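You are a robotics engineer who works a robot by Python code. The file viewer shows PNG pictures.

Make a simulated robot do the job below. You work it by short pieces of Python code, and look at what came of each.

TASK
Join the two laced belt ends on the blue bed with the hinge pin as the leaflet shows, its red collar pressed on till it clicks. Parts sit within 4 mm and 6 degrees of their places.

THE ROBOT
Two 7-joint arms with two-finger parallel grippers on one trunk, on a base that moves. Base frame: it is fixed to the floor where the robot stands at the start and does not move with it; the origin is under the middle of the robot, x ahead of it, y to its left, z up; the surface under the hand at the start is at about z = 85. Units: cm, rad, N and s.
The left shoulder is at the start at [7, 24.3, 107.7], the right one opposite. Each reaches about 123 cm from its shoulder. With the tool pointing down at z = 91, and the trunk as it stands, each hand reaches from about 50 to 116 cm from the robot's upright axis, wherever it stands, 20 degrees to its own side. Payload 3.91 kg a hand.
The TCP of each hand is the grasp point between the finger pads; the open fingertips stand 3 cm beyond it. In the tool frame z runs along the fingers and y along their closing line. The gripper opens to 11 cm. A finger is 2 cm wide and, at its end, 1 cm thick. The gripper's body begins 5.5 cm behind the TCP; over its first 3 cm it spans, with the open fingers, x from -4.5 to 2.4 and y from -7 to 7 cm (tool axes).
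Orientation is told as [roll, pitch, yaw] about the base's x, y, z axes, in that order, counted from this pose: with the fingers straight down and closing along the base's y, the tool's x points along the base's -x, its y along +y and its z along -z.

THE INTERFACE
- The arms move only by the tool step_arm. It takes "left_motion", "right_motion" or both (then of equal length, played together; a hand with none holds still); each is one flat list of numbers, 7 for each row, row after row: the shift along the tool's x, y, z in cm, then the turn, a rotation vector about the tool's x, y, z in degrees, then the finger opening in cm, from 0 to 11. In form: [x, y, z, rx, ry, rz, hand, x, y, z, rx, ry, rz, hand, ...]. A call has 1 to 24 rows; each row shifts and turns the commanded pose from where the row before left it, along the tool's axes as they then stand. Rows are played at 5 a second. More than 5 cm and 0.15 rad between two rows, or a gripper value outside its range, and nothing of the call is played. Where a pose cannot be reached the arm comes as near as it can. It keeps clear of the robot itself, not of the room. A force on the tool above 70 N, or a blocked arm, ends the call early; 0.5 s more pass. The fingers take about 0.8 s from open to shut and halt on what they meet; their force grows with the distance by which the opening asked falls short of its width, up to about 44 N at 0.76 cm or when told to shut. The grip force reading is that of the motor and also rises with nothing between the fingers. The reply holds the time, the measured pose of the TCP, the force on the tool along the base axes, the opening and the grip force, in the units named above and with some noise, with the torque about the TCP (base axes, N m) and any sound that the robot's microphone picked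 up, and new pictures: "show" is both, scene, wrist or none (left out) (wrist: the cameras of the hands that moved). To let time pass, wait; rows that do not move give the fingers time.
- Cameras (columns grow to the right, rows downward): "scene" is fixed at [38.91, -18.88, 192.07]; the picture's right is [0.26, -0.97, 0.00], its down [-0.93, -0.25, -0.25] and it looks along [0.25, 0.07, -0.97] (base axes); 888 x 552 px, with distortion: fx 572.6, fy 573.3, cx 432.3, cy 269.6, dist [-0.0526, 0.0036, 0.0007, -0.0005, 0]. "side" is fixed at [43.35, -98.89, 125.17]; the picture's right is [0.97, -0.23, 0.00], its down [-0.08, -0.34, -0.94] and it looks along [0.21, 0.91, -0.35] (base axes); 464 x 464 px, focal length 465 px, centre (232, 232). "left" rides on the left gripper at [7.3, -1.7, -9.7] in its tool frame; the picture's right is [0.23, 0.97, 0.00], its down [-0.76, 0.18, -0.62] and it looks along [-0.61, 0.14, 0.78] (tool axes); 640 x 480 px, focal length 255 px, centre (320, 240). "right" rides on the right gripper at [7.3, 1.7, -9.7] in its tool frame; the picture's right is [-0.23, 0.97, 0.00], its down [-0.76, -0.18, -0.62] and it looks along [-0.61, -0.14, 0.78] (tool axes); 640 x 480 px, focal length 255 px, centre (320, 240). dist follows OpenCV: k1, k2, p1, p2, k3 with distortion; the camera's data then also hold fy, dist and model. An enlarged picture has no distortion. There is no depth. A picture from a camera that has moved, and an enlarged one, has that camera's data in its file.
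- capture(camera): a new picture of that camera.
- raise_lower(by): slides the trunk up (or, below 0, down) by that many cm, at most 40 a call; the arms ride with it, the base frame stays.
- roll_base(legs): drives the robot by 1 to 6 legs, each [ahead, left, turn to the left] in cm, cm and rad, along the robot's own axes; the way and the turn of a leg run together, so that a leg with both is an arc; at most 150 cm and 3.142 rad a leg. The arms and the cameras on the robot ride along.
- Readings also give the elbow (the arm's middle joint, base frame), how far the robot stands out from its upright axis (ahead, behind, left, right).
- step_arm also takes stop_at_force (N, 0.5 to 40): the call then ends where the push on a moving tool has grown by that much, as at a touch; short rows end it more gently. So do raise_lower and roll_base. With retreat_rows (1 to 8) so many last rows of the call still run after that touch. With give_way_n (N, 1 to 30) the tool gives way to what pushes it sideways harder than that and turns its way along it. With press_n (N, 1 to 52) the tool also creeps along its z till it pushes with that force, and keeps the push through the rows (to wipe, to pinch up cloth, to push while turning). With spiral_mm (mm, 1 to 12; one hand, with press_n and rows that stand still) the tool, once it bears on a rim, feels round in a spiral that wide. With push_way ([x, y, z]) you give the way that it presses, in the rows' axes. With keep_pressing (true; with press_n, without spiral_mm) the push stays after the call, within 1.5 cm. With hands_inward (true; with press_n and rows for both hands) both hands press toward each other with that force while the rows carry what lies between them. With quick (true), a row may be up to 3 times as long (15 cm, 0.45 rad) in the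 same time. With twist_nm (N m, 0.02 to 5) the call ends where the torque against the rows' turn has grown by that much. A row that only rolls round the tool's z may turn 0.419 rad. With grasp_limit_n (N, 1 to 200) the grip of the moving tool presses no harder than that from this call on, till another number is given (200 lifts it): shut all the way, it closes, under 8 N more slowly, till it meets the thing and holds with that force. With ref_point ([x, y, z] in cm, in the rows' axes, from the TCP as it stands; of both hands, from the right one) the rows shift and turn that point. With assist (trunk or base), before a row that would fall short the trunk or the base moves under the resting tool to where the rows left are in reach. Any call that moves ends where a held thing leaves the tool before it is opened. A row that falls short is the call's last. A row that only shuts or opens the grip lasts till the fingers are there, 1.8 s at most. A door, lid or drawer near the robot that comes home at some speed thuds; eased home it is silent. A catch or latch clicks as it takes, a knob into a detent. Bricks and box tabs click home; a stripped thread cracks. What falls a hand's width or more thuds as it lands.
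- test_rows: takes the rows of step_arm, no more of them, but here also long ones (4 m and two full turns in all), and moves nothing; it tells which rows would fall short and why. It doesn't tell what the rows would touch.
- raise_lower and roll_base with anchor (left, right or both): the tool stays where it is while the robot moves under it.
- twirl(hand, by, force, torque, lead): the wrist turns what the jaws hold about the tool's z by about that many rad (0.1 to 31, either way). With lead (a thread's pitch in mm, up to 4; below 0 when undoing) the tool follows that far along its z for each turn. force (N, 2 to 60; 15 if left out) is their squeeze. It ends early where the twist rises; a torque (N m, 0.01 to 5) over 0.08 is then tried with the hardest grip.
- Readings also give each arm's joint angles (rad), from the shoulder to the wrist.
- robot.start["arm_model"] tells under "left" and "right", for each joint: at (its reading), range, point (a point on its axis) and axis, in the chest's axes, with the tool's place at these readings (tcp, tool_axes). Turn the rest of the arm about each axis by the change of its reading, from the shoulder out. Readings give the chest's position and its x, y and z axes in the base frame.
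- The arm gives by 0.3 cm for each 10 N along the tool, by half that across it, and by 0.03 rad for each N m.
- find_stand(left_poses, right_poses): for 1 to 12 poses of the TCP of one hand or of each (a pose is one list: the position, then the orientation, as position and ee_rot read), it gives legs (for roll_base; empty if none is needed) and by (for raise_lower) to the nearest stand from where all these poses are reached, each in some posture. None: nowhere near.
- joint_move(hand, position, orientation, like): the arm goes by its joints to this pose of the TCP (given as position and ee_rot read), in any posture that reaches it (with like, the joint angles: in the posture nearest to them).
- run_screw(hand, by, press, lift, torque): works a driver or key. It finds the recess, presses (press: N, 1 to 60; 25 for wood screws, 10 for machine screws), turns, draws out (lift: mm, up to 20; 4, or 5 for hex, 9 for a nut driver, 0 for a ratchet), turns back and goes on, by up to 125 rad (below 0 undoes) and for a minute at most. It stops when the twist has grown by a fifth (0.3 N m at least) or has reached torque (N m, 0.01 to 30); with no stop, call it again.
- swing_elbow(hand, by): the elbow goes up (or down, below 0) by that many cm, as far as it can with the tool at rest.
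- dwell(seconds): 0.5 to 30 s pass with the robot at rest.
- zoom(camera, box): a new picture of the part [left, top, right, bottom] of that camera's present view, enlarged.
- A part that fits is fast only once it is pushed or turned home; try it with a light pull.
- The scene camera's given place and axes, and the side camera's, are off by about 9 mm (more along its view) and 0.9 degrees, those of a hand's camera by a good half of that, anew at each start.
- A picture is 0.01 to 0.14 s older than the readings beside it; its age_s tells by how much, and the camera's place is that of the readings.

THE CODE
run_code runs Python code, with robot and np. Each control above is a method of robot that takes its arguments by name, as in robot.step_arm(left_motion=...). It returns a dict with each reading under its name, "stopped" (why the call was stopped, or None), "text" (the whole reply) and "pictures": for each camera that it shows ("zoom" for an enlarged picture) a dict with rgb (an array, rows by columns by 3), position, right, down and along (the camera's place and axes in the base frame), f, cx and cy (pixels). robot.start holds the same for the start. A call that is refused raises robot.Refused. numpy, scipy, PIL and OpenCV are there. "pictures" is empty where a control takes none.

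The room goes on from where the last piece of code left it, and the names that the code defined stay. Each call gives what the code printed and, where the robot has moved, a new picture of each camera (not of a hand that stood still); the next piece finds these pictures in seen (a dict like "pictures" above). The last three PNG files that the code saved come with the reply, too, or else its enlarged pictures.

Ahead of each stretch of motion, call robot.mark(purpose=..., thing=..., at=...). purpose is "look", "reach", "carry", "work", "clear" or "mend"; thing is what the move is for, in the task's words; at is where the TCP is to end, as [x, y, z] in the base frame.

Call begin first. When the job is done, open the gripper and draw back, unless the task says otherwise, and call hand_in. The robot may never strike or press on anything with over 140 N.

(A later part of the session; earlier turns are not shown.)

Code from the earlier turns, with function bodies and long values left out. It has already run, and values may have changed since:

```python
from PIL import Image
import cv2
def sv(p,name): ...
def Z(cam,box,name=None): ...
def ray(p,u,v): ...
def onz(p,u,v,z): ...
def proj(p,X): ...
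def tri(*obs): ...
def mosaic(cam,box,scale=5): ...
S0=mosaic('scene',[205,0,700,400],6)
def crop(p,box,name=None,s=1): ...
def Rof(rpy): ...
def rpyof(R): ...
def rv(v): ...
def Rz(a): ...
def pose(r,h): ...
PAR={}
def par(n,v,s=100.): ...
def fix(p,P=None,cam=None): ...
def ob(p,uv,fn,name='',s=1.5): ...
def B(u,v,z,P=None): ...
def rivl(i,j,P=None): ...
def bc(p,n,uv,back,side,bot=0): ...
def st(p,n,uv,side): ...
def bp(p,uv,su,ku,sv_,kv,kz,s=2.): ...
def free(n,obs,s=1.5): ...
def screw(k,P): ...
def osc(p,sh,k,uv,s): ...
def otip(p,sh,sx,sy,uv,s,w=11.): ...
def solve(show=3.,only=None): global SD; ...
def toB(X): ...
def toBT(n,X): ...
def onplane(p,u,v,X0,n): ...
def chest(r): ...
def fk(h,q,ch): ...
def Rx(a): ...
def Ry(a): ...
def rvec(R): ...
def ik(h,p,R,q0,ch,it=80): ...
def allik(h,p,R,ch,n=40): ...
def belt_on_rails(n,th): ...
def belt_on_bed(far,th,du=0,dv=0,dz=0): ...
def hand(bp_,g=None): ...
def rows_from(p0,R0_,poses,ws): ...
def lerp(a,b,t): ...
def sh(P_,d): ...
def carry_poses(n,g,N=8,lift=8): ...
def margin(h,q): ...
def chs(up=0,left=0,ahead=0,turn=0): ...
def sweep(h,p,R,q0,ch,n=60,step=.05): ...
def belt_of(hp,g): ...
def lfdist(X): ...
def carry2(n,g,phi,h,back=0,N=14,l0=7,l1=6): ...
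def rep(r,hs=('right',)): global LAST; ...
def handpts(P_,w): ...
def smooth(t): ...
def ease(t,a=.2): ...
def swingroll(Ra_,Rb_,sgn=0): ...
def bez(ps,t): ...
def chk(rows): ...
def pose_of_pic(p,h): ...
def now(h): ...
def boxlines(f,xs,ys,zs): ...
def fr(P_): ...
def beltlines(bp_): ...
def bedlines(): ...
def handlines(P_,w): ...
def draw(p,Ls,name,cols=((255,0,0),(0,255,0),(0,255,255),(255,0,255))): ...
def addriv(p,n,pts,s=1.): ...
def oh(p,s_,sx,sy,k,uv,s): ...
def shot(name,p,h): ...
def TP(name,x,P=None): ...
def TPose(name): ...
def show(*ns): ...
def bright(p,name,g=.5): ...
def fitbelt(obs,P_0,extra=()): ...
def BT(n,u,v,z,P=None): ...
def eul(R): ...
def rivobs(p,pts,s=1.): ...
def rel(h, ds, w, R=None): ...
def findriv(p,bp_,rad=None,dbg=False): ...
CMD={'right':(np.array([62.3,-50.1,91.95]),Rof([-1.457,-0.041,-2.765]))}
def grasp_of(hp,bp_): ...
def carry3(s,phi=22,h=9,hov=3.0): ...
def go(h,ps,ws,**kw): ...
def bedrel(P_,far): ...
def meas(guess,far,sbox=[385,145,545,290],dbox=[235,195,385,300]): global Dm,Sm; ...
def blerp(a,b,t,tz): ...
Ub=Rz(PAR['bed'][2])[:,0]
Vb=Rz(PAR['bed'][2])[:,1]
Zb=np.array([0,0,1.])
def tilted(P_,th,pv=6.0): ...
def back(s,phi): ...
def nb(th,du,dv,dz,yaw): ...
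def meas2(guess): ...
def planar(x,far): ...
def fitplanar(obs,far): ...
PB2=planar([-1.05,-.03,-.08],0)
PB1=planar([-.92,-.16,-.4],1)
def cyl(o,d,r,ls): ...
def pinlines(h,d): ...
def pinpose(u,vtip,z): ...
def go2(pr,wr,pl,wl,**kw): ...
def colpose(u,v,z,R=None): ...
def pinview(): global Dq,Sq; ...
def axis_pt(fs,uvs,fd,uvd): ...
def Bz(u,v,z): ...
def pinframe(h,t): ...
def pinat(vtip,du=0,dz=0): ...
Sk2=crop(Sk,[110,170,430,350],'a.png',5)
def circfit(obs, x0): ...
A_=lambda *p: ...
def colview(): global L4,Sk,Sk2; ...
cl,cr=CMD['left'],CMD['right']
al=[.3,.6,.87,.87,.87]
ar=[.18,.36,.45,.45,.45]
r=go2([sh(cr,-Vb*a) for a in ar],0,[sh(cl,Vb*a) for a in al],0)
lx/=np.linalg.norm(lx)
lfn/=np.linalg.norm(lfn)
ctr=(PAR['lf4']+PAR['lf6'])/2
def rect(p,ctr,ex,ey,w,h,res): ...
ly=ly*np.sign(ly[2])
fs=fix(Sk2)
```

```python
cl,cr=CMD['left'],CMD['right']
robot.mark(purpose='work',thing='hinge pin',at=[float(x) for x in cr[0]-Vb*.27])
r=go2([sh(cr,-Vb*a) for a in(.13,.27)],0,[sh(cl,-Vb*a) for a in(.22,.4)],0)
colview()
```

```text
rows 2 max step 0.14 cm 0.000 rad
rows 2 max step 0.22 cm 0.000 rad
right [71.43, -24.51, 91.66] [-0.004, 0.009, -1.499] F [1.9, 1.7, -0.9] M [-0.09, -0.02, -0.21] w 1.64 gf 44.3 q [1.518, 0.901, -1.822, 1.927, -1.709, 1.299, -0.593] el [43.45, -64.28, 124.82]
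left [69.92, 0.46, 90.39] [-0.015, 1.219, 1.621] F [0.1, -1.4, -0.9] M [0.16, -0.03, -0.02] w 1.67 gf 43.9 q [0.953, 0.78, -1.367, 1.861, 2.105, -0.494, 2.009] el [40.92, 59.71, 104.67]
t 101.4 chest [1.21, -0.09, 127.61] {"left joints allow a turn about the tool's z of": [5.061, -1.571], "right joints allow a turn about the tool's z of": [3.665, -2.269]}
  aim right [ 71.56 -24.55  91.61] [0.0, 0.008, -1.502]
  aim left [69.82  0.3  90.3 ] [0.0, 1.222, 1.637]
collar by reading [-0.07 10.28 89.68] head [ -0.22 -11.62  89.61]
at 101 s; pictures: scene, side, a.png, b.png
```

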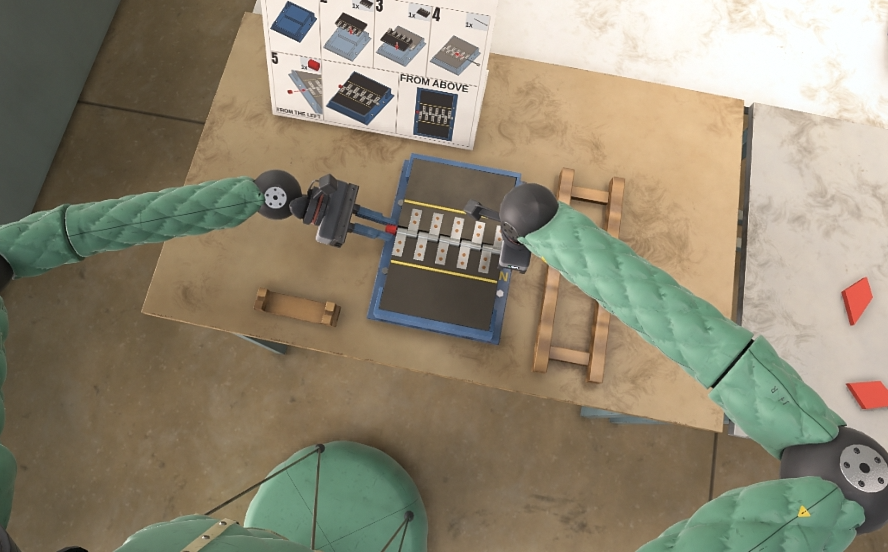

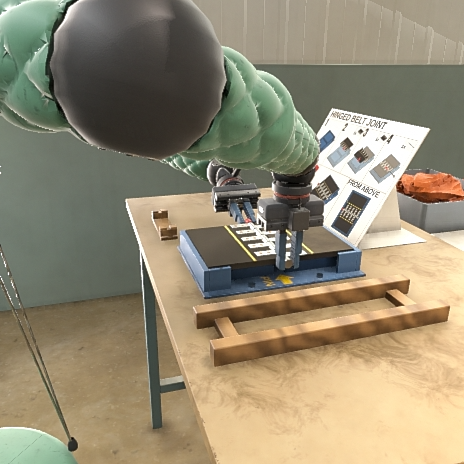

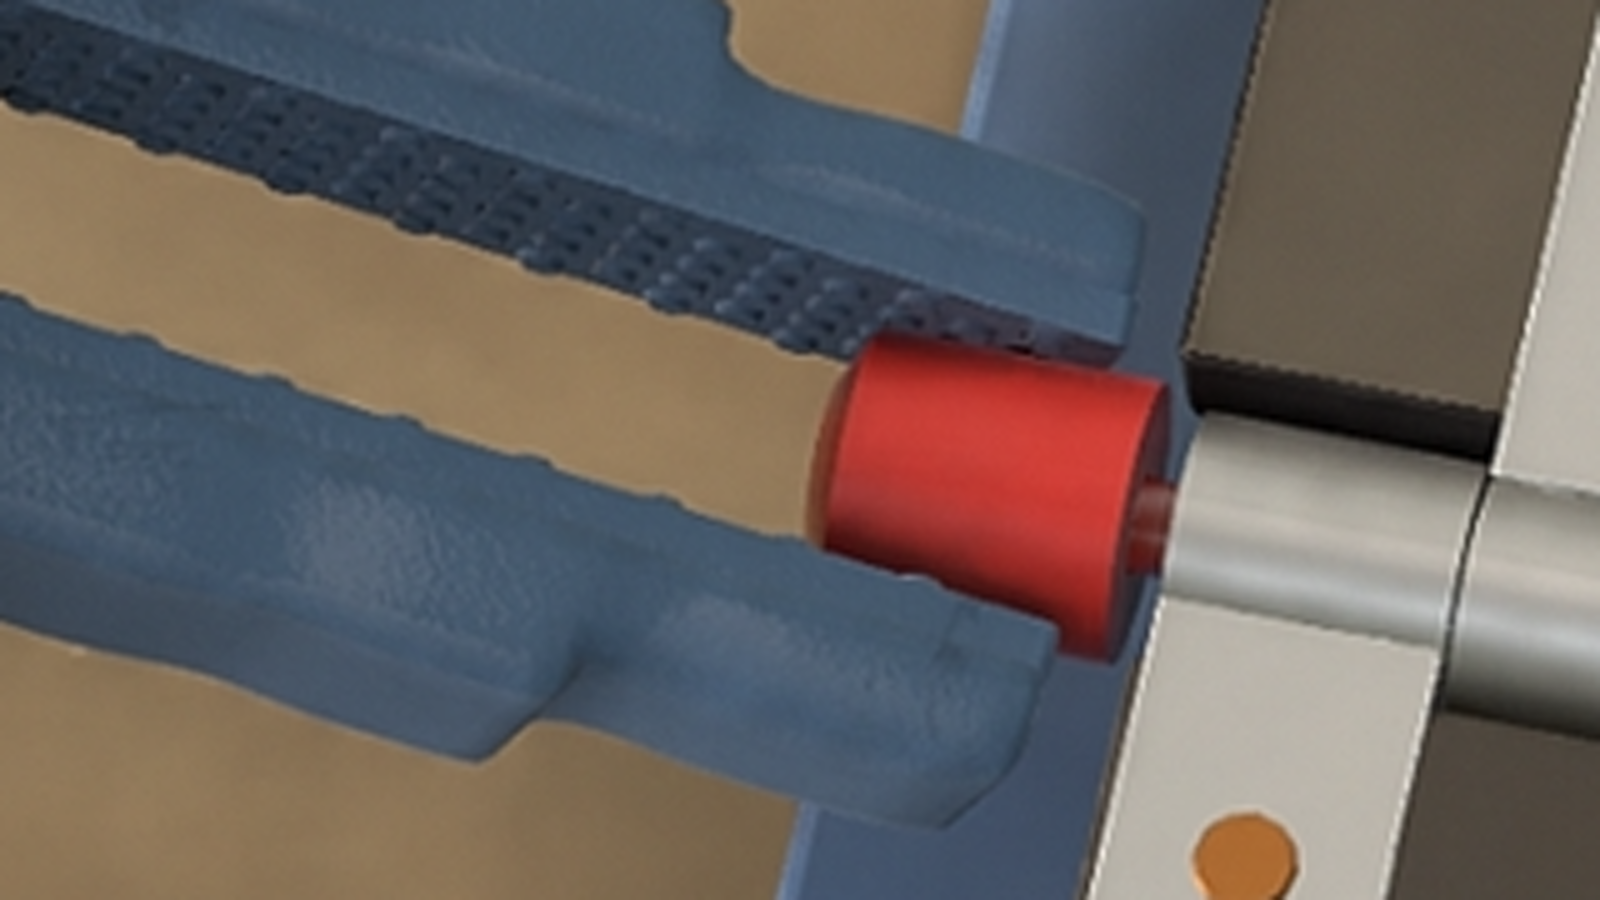

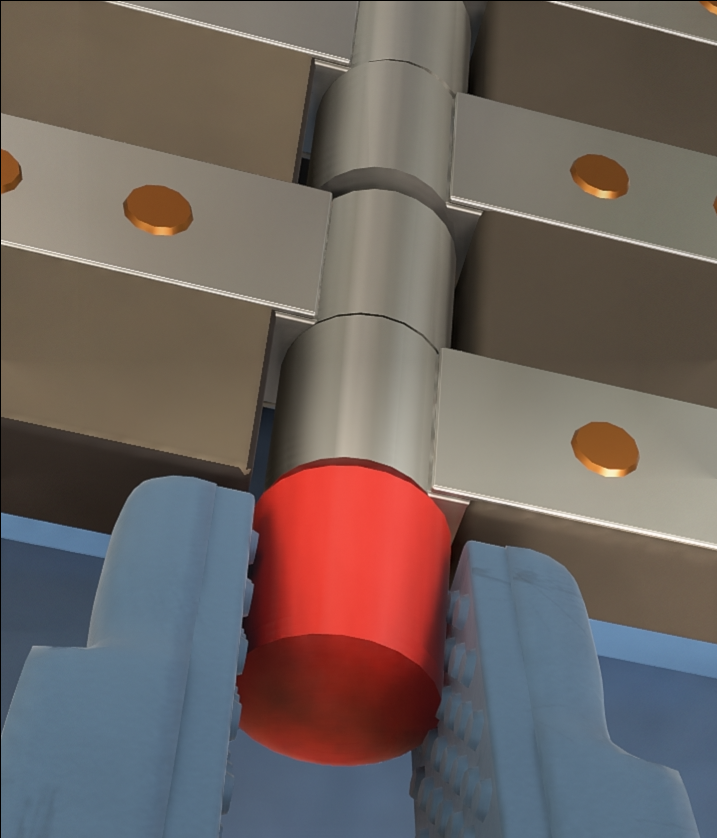

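```python
cl,cr=CMD['left'],CMD['right']
ts=ease(np.linspace(0,1,9)[1:],.35)
pr=[cr]+[sh(cr,-Vb*10*t+Zb*12*t) for t in ts]
pl=[cl]+[sh(cl,bez([0*Zb,Vb*5+Zb*2,Vb*9+Zb*10],t)) for t in ts]
ws=[4.5]*3+[8]*6
t=robot.test_rows(right_motion=rows_from(*cr,pr,ws),left_motion=rows_from(*cl,pl,ws))['text'];print(t)
robot.mark(purpose='clear',thing='hinge pin and red collar',at=[float(x) for x in pr[-1][0]])
r=go2(pr,ws,pl,ws)
Sf=mosaic('scene',[355,145,540,352],6);Df=mosaic('side',[165,200,380,310],6)
for far,P_ in((1,PB1),(0,PB2)):
    a=findriv(Sf,P_);b=findriv(Df,P_);Q,e=fitbelt(rivobs(Sf,a)+rivobs(Df,b),P_);q=bedrel(Q,far);print(far,q[0],eul(q[1]),e)
Image.fromarray(rect(Sf,B(0,0,.6),-Vb,-Ub,28,36,.025)).save('a.png');sv(Df,'b.png')
```

```text
every row is in reach
rows 9 max step 3.00 cm 0.000 rad
rows 9 max step 2.73 cm 0.000 rad
right [72.37, -34.6, 103.65] [-0.006, 0.009, -1.499] F [-0.4, 0.9, 0.3] M [-0.04, -0.02, 0.0] w 7.97 gf 0.0 q [1.655, 1.065, -1.761, 1.93, -1.571, 1.438, -0.782] el [36.25, -69.81, 129.46]
left [69.11, 9.2, 100.4] [-0.008, 1.22, 1.626] F [-0.4, 0.1, 0.4] M [0.04, -0.03, 0.01] w 7.96 gf 0.0 q [1.007, 0.96, -1.271, 1.977, 2.197, -0.607, 2.044] el [36.36, 66.46, 110.41]
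t 104.4 chest [1.19, -0.1, 127.59] {"left joints allow a turn about the tool's z of": [5.236, -1.396], "right joints allow a turn about the tool's z of": [3.665, -2.094]}
  aim right [ 72.22 -34.53 103.61] [0.0, 0.008, -1.502]
  aim left [ 69.22   9.28 100.3 ] [0.0, 1.222, 1.637]
1 [-0.92 -0.16  1.23] [-0.02  0.07 -0.39] 0.22832452825183394
0 [-1.06 -0.    1.24] [ 0.02 -0.08  0.01] 0.22737326606489255
at 104 s; pictures: scene, right, left, side, a.png, b.png
```

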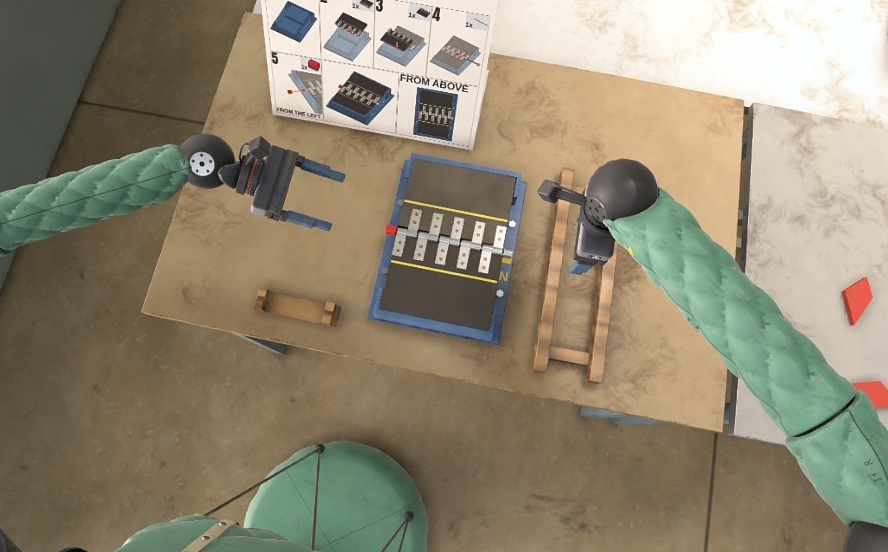

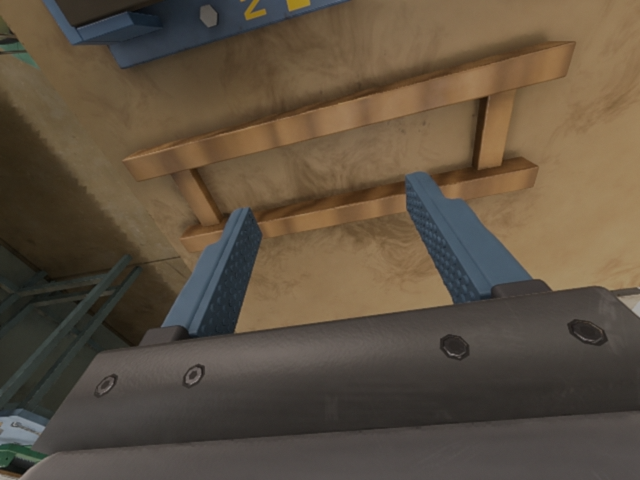

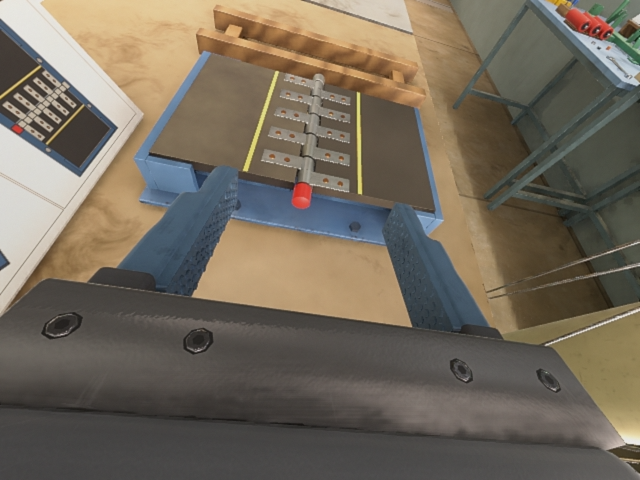

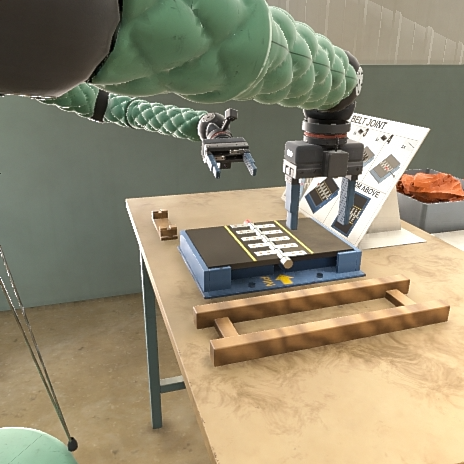

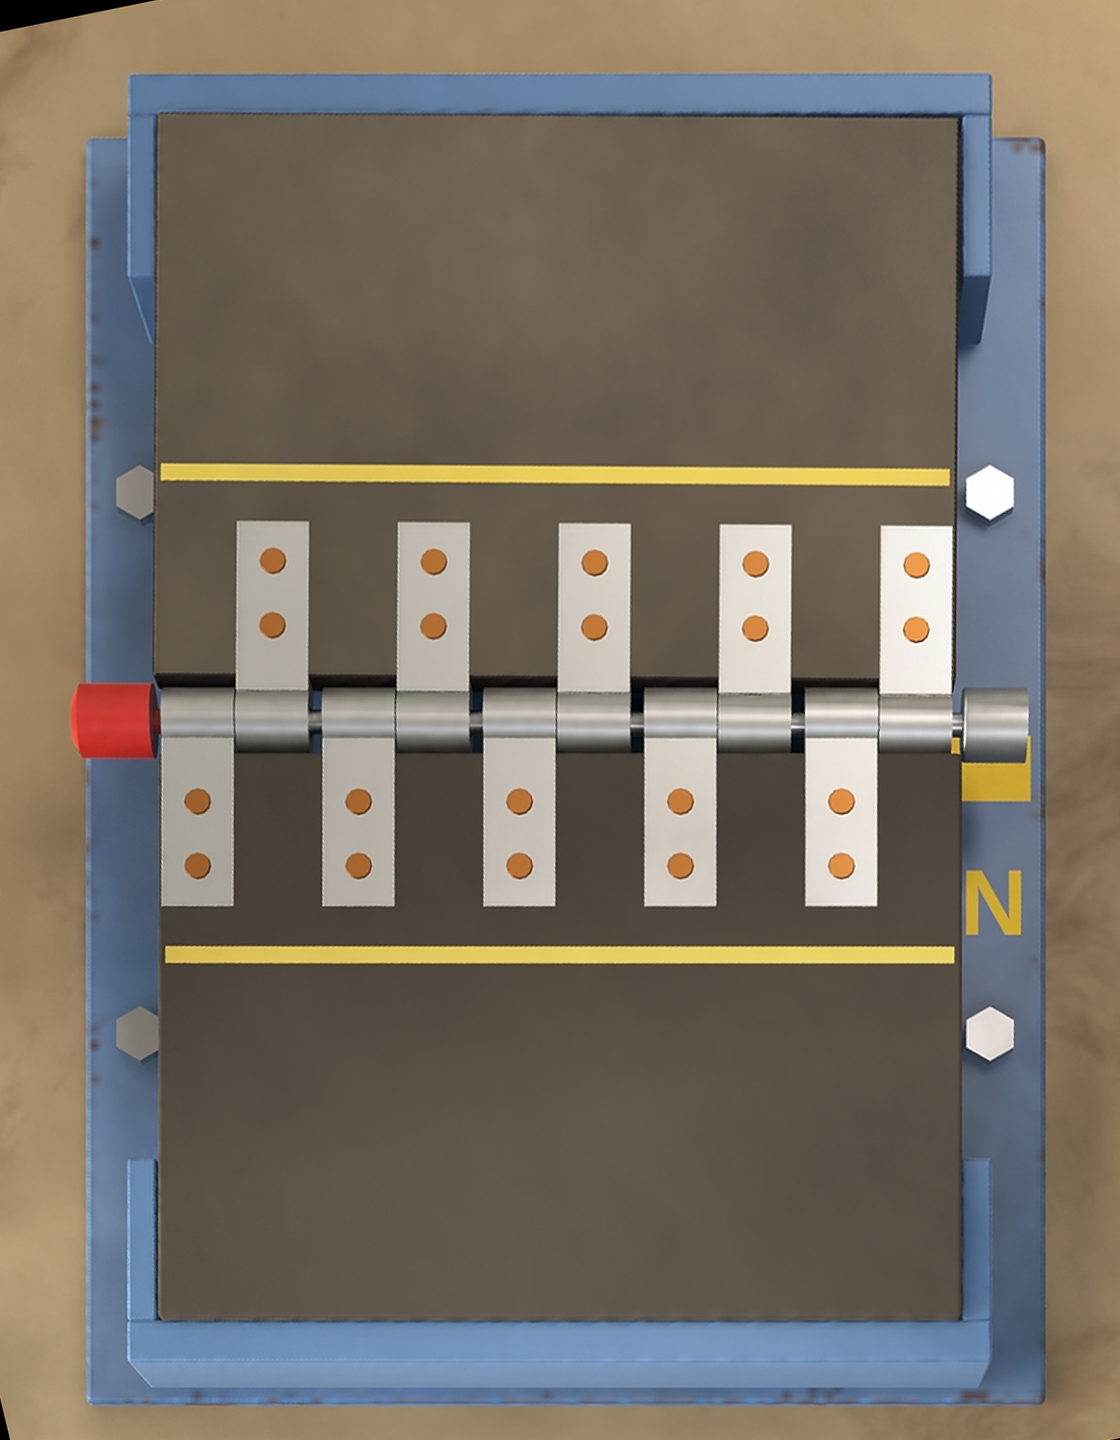

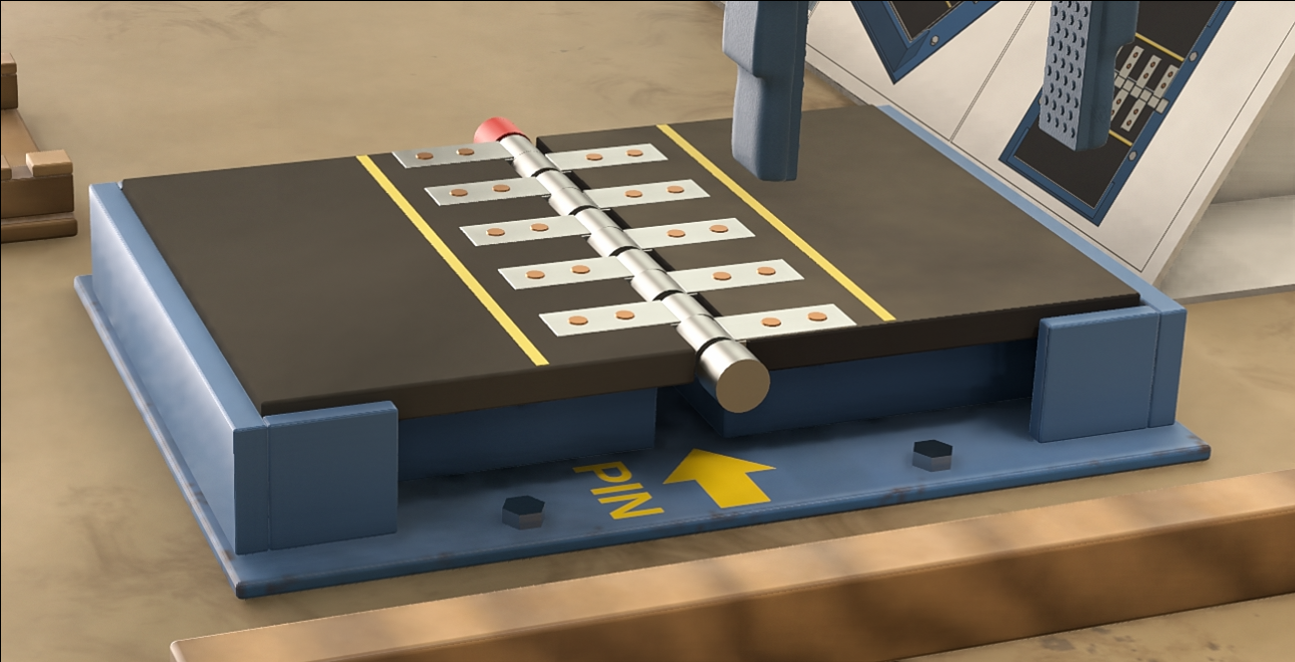

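Request:
hand_in()

```text
Handed in.
```

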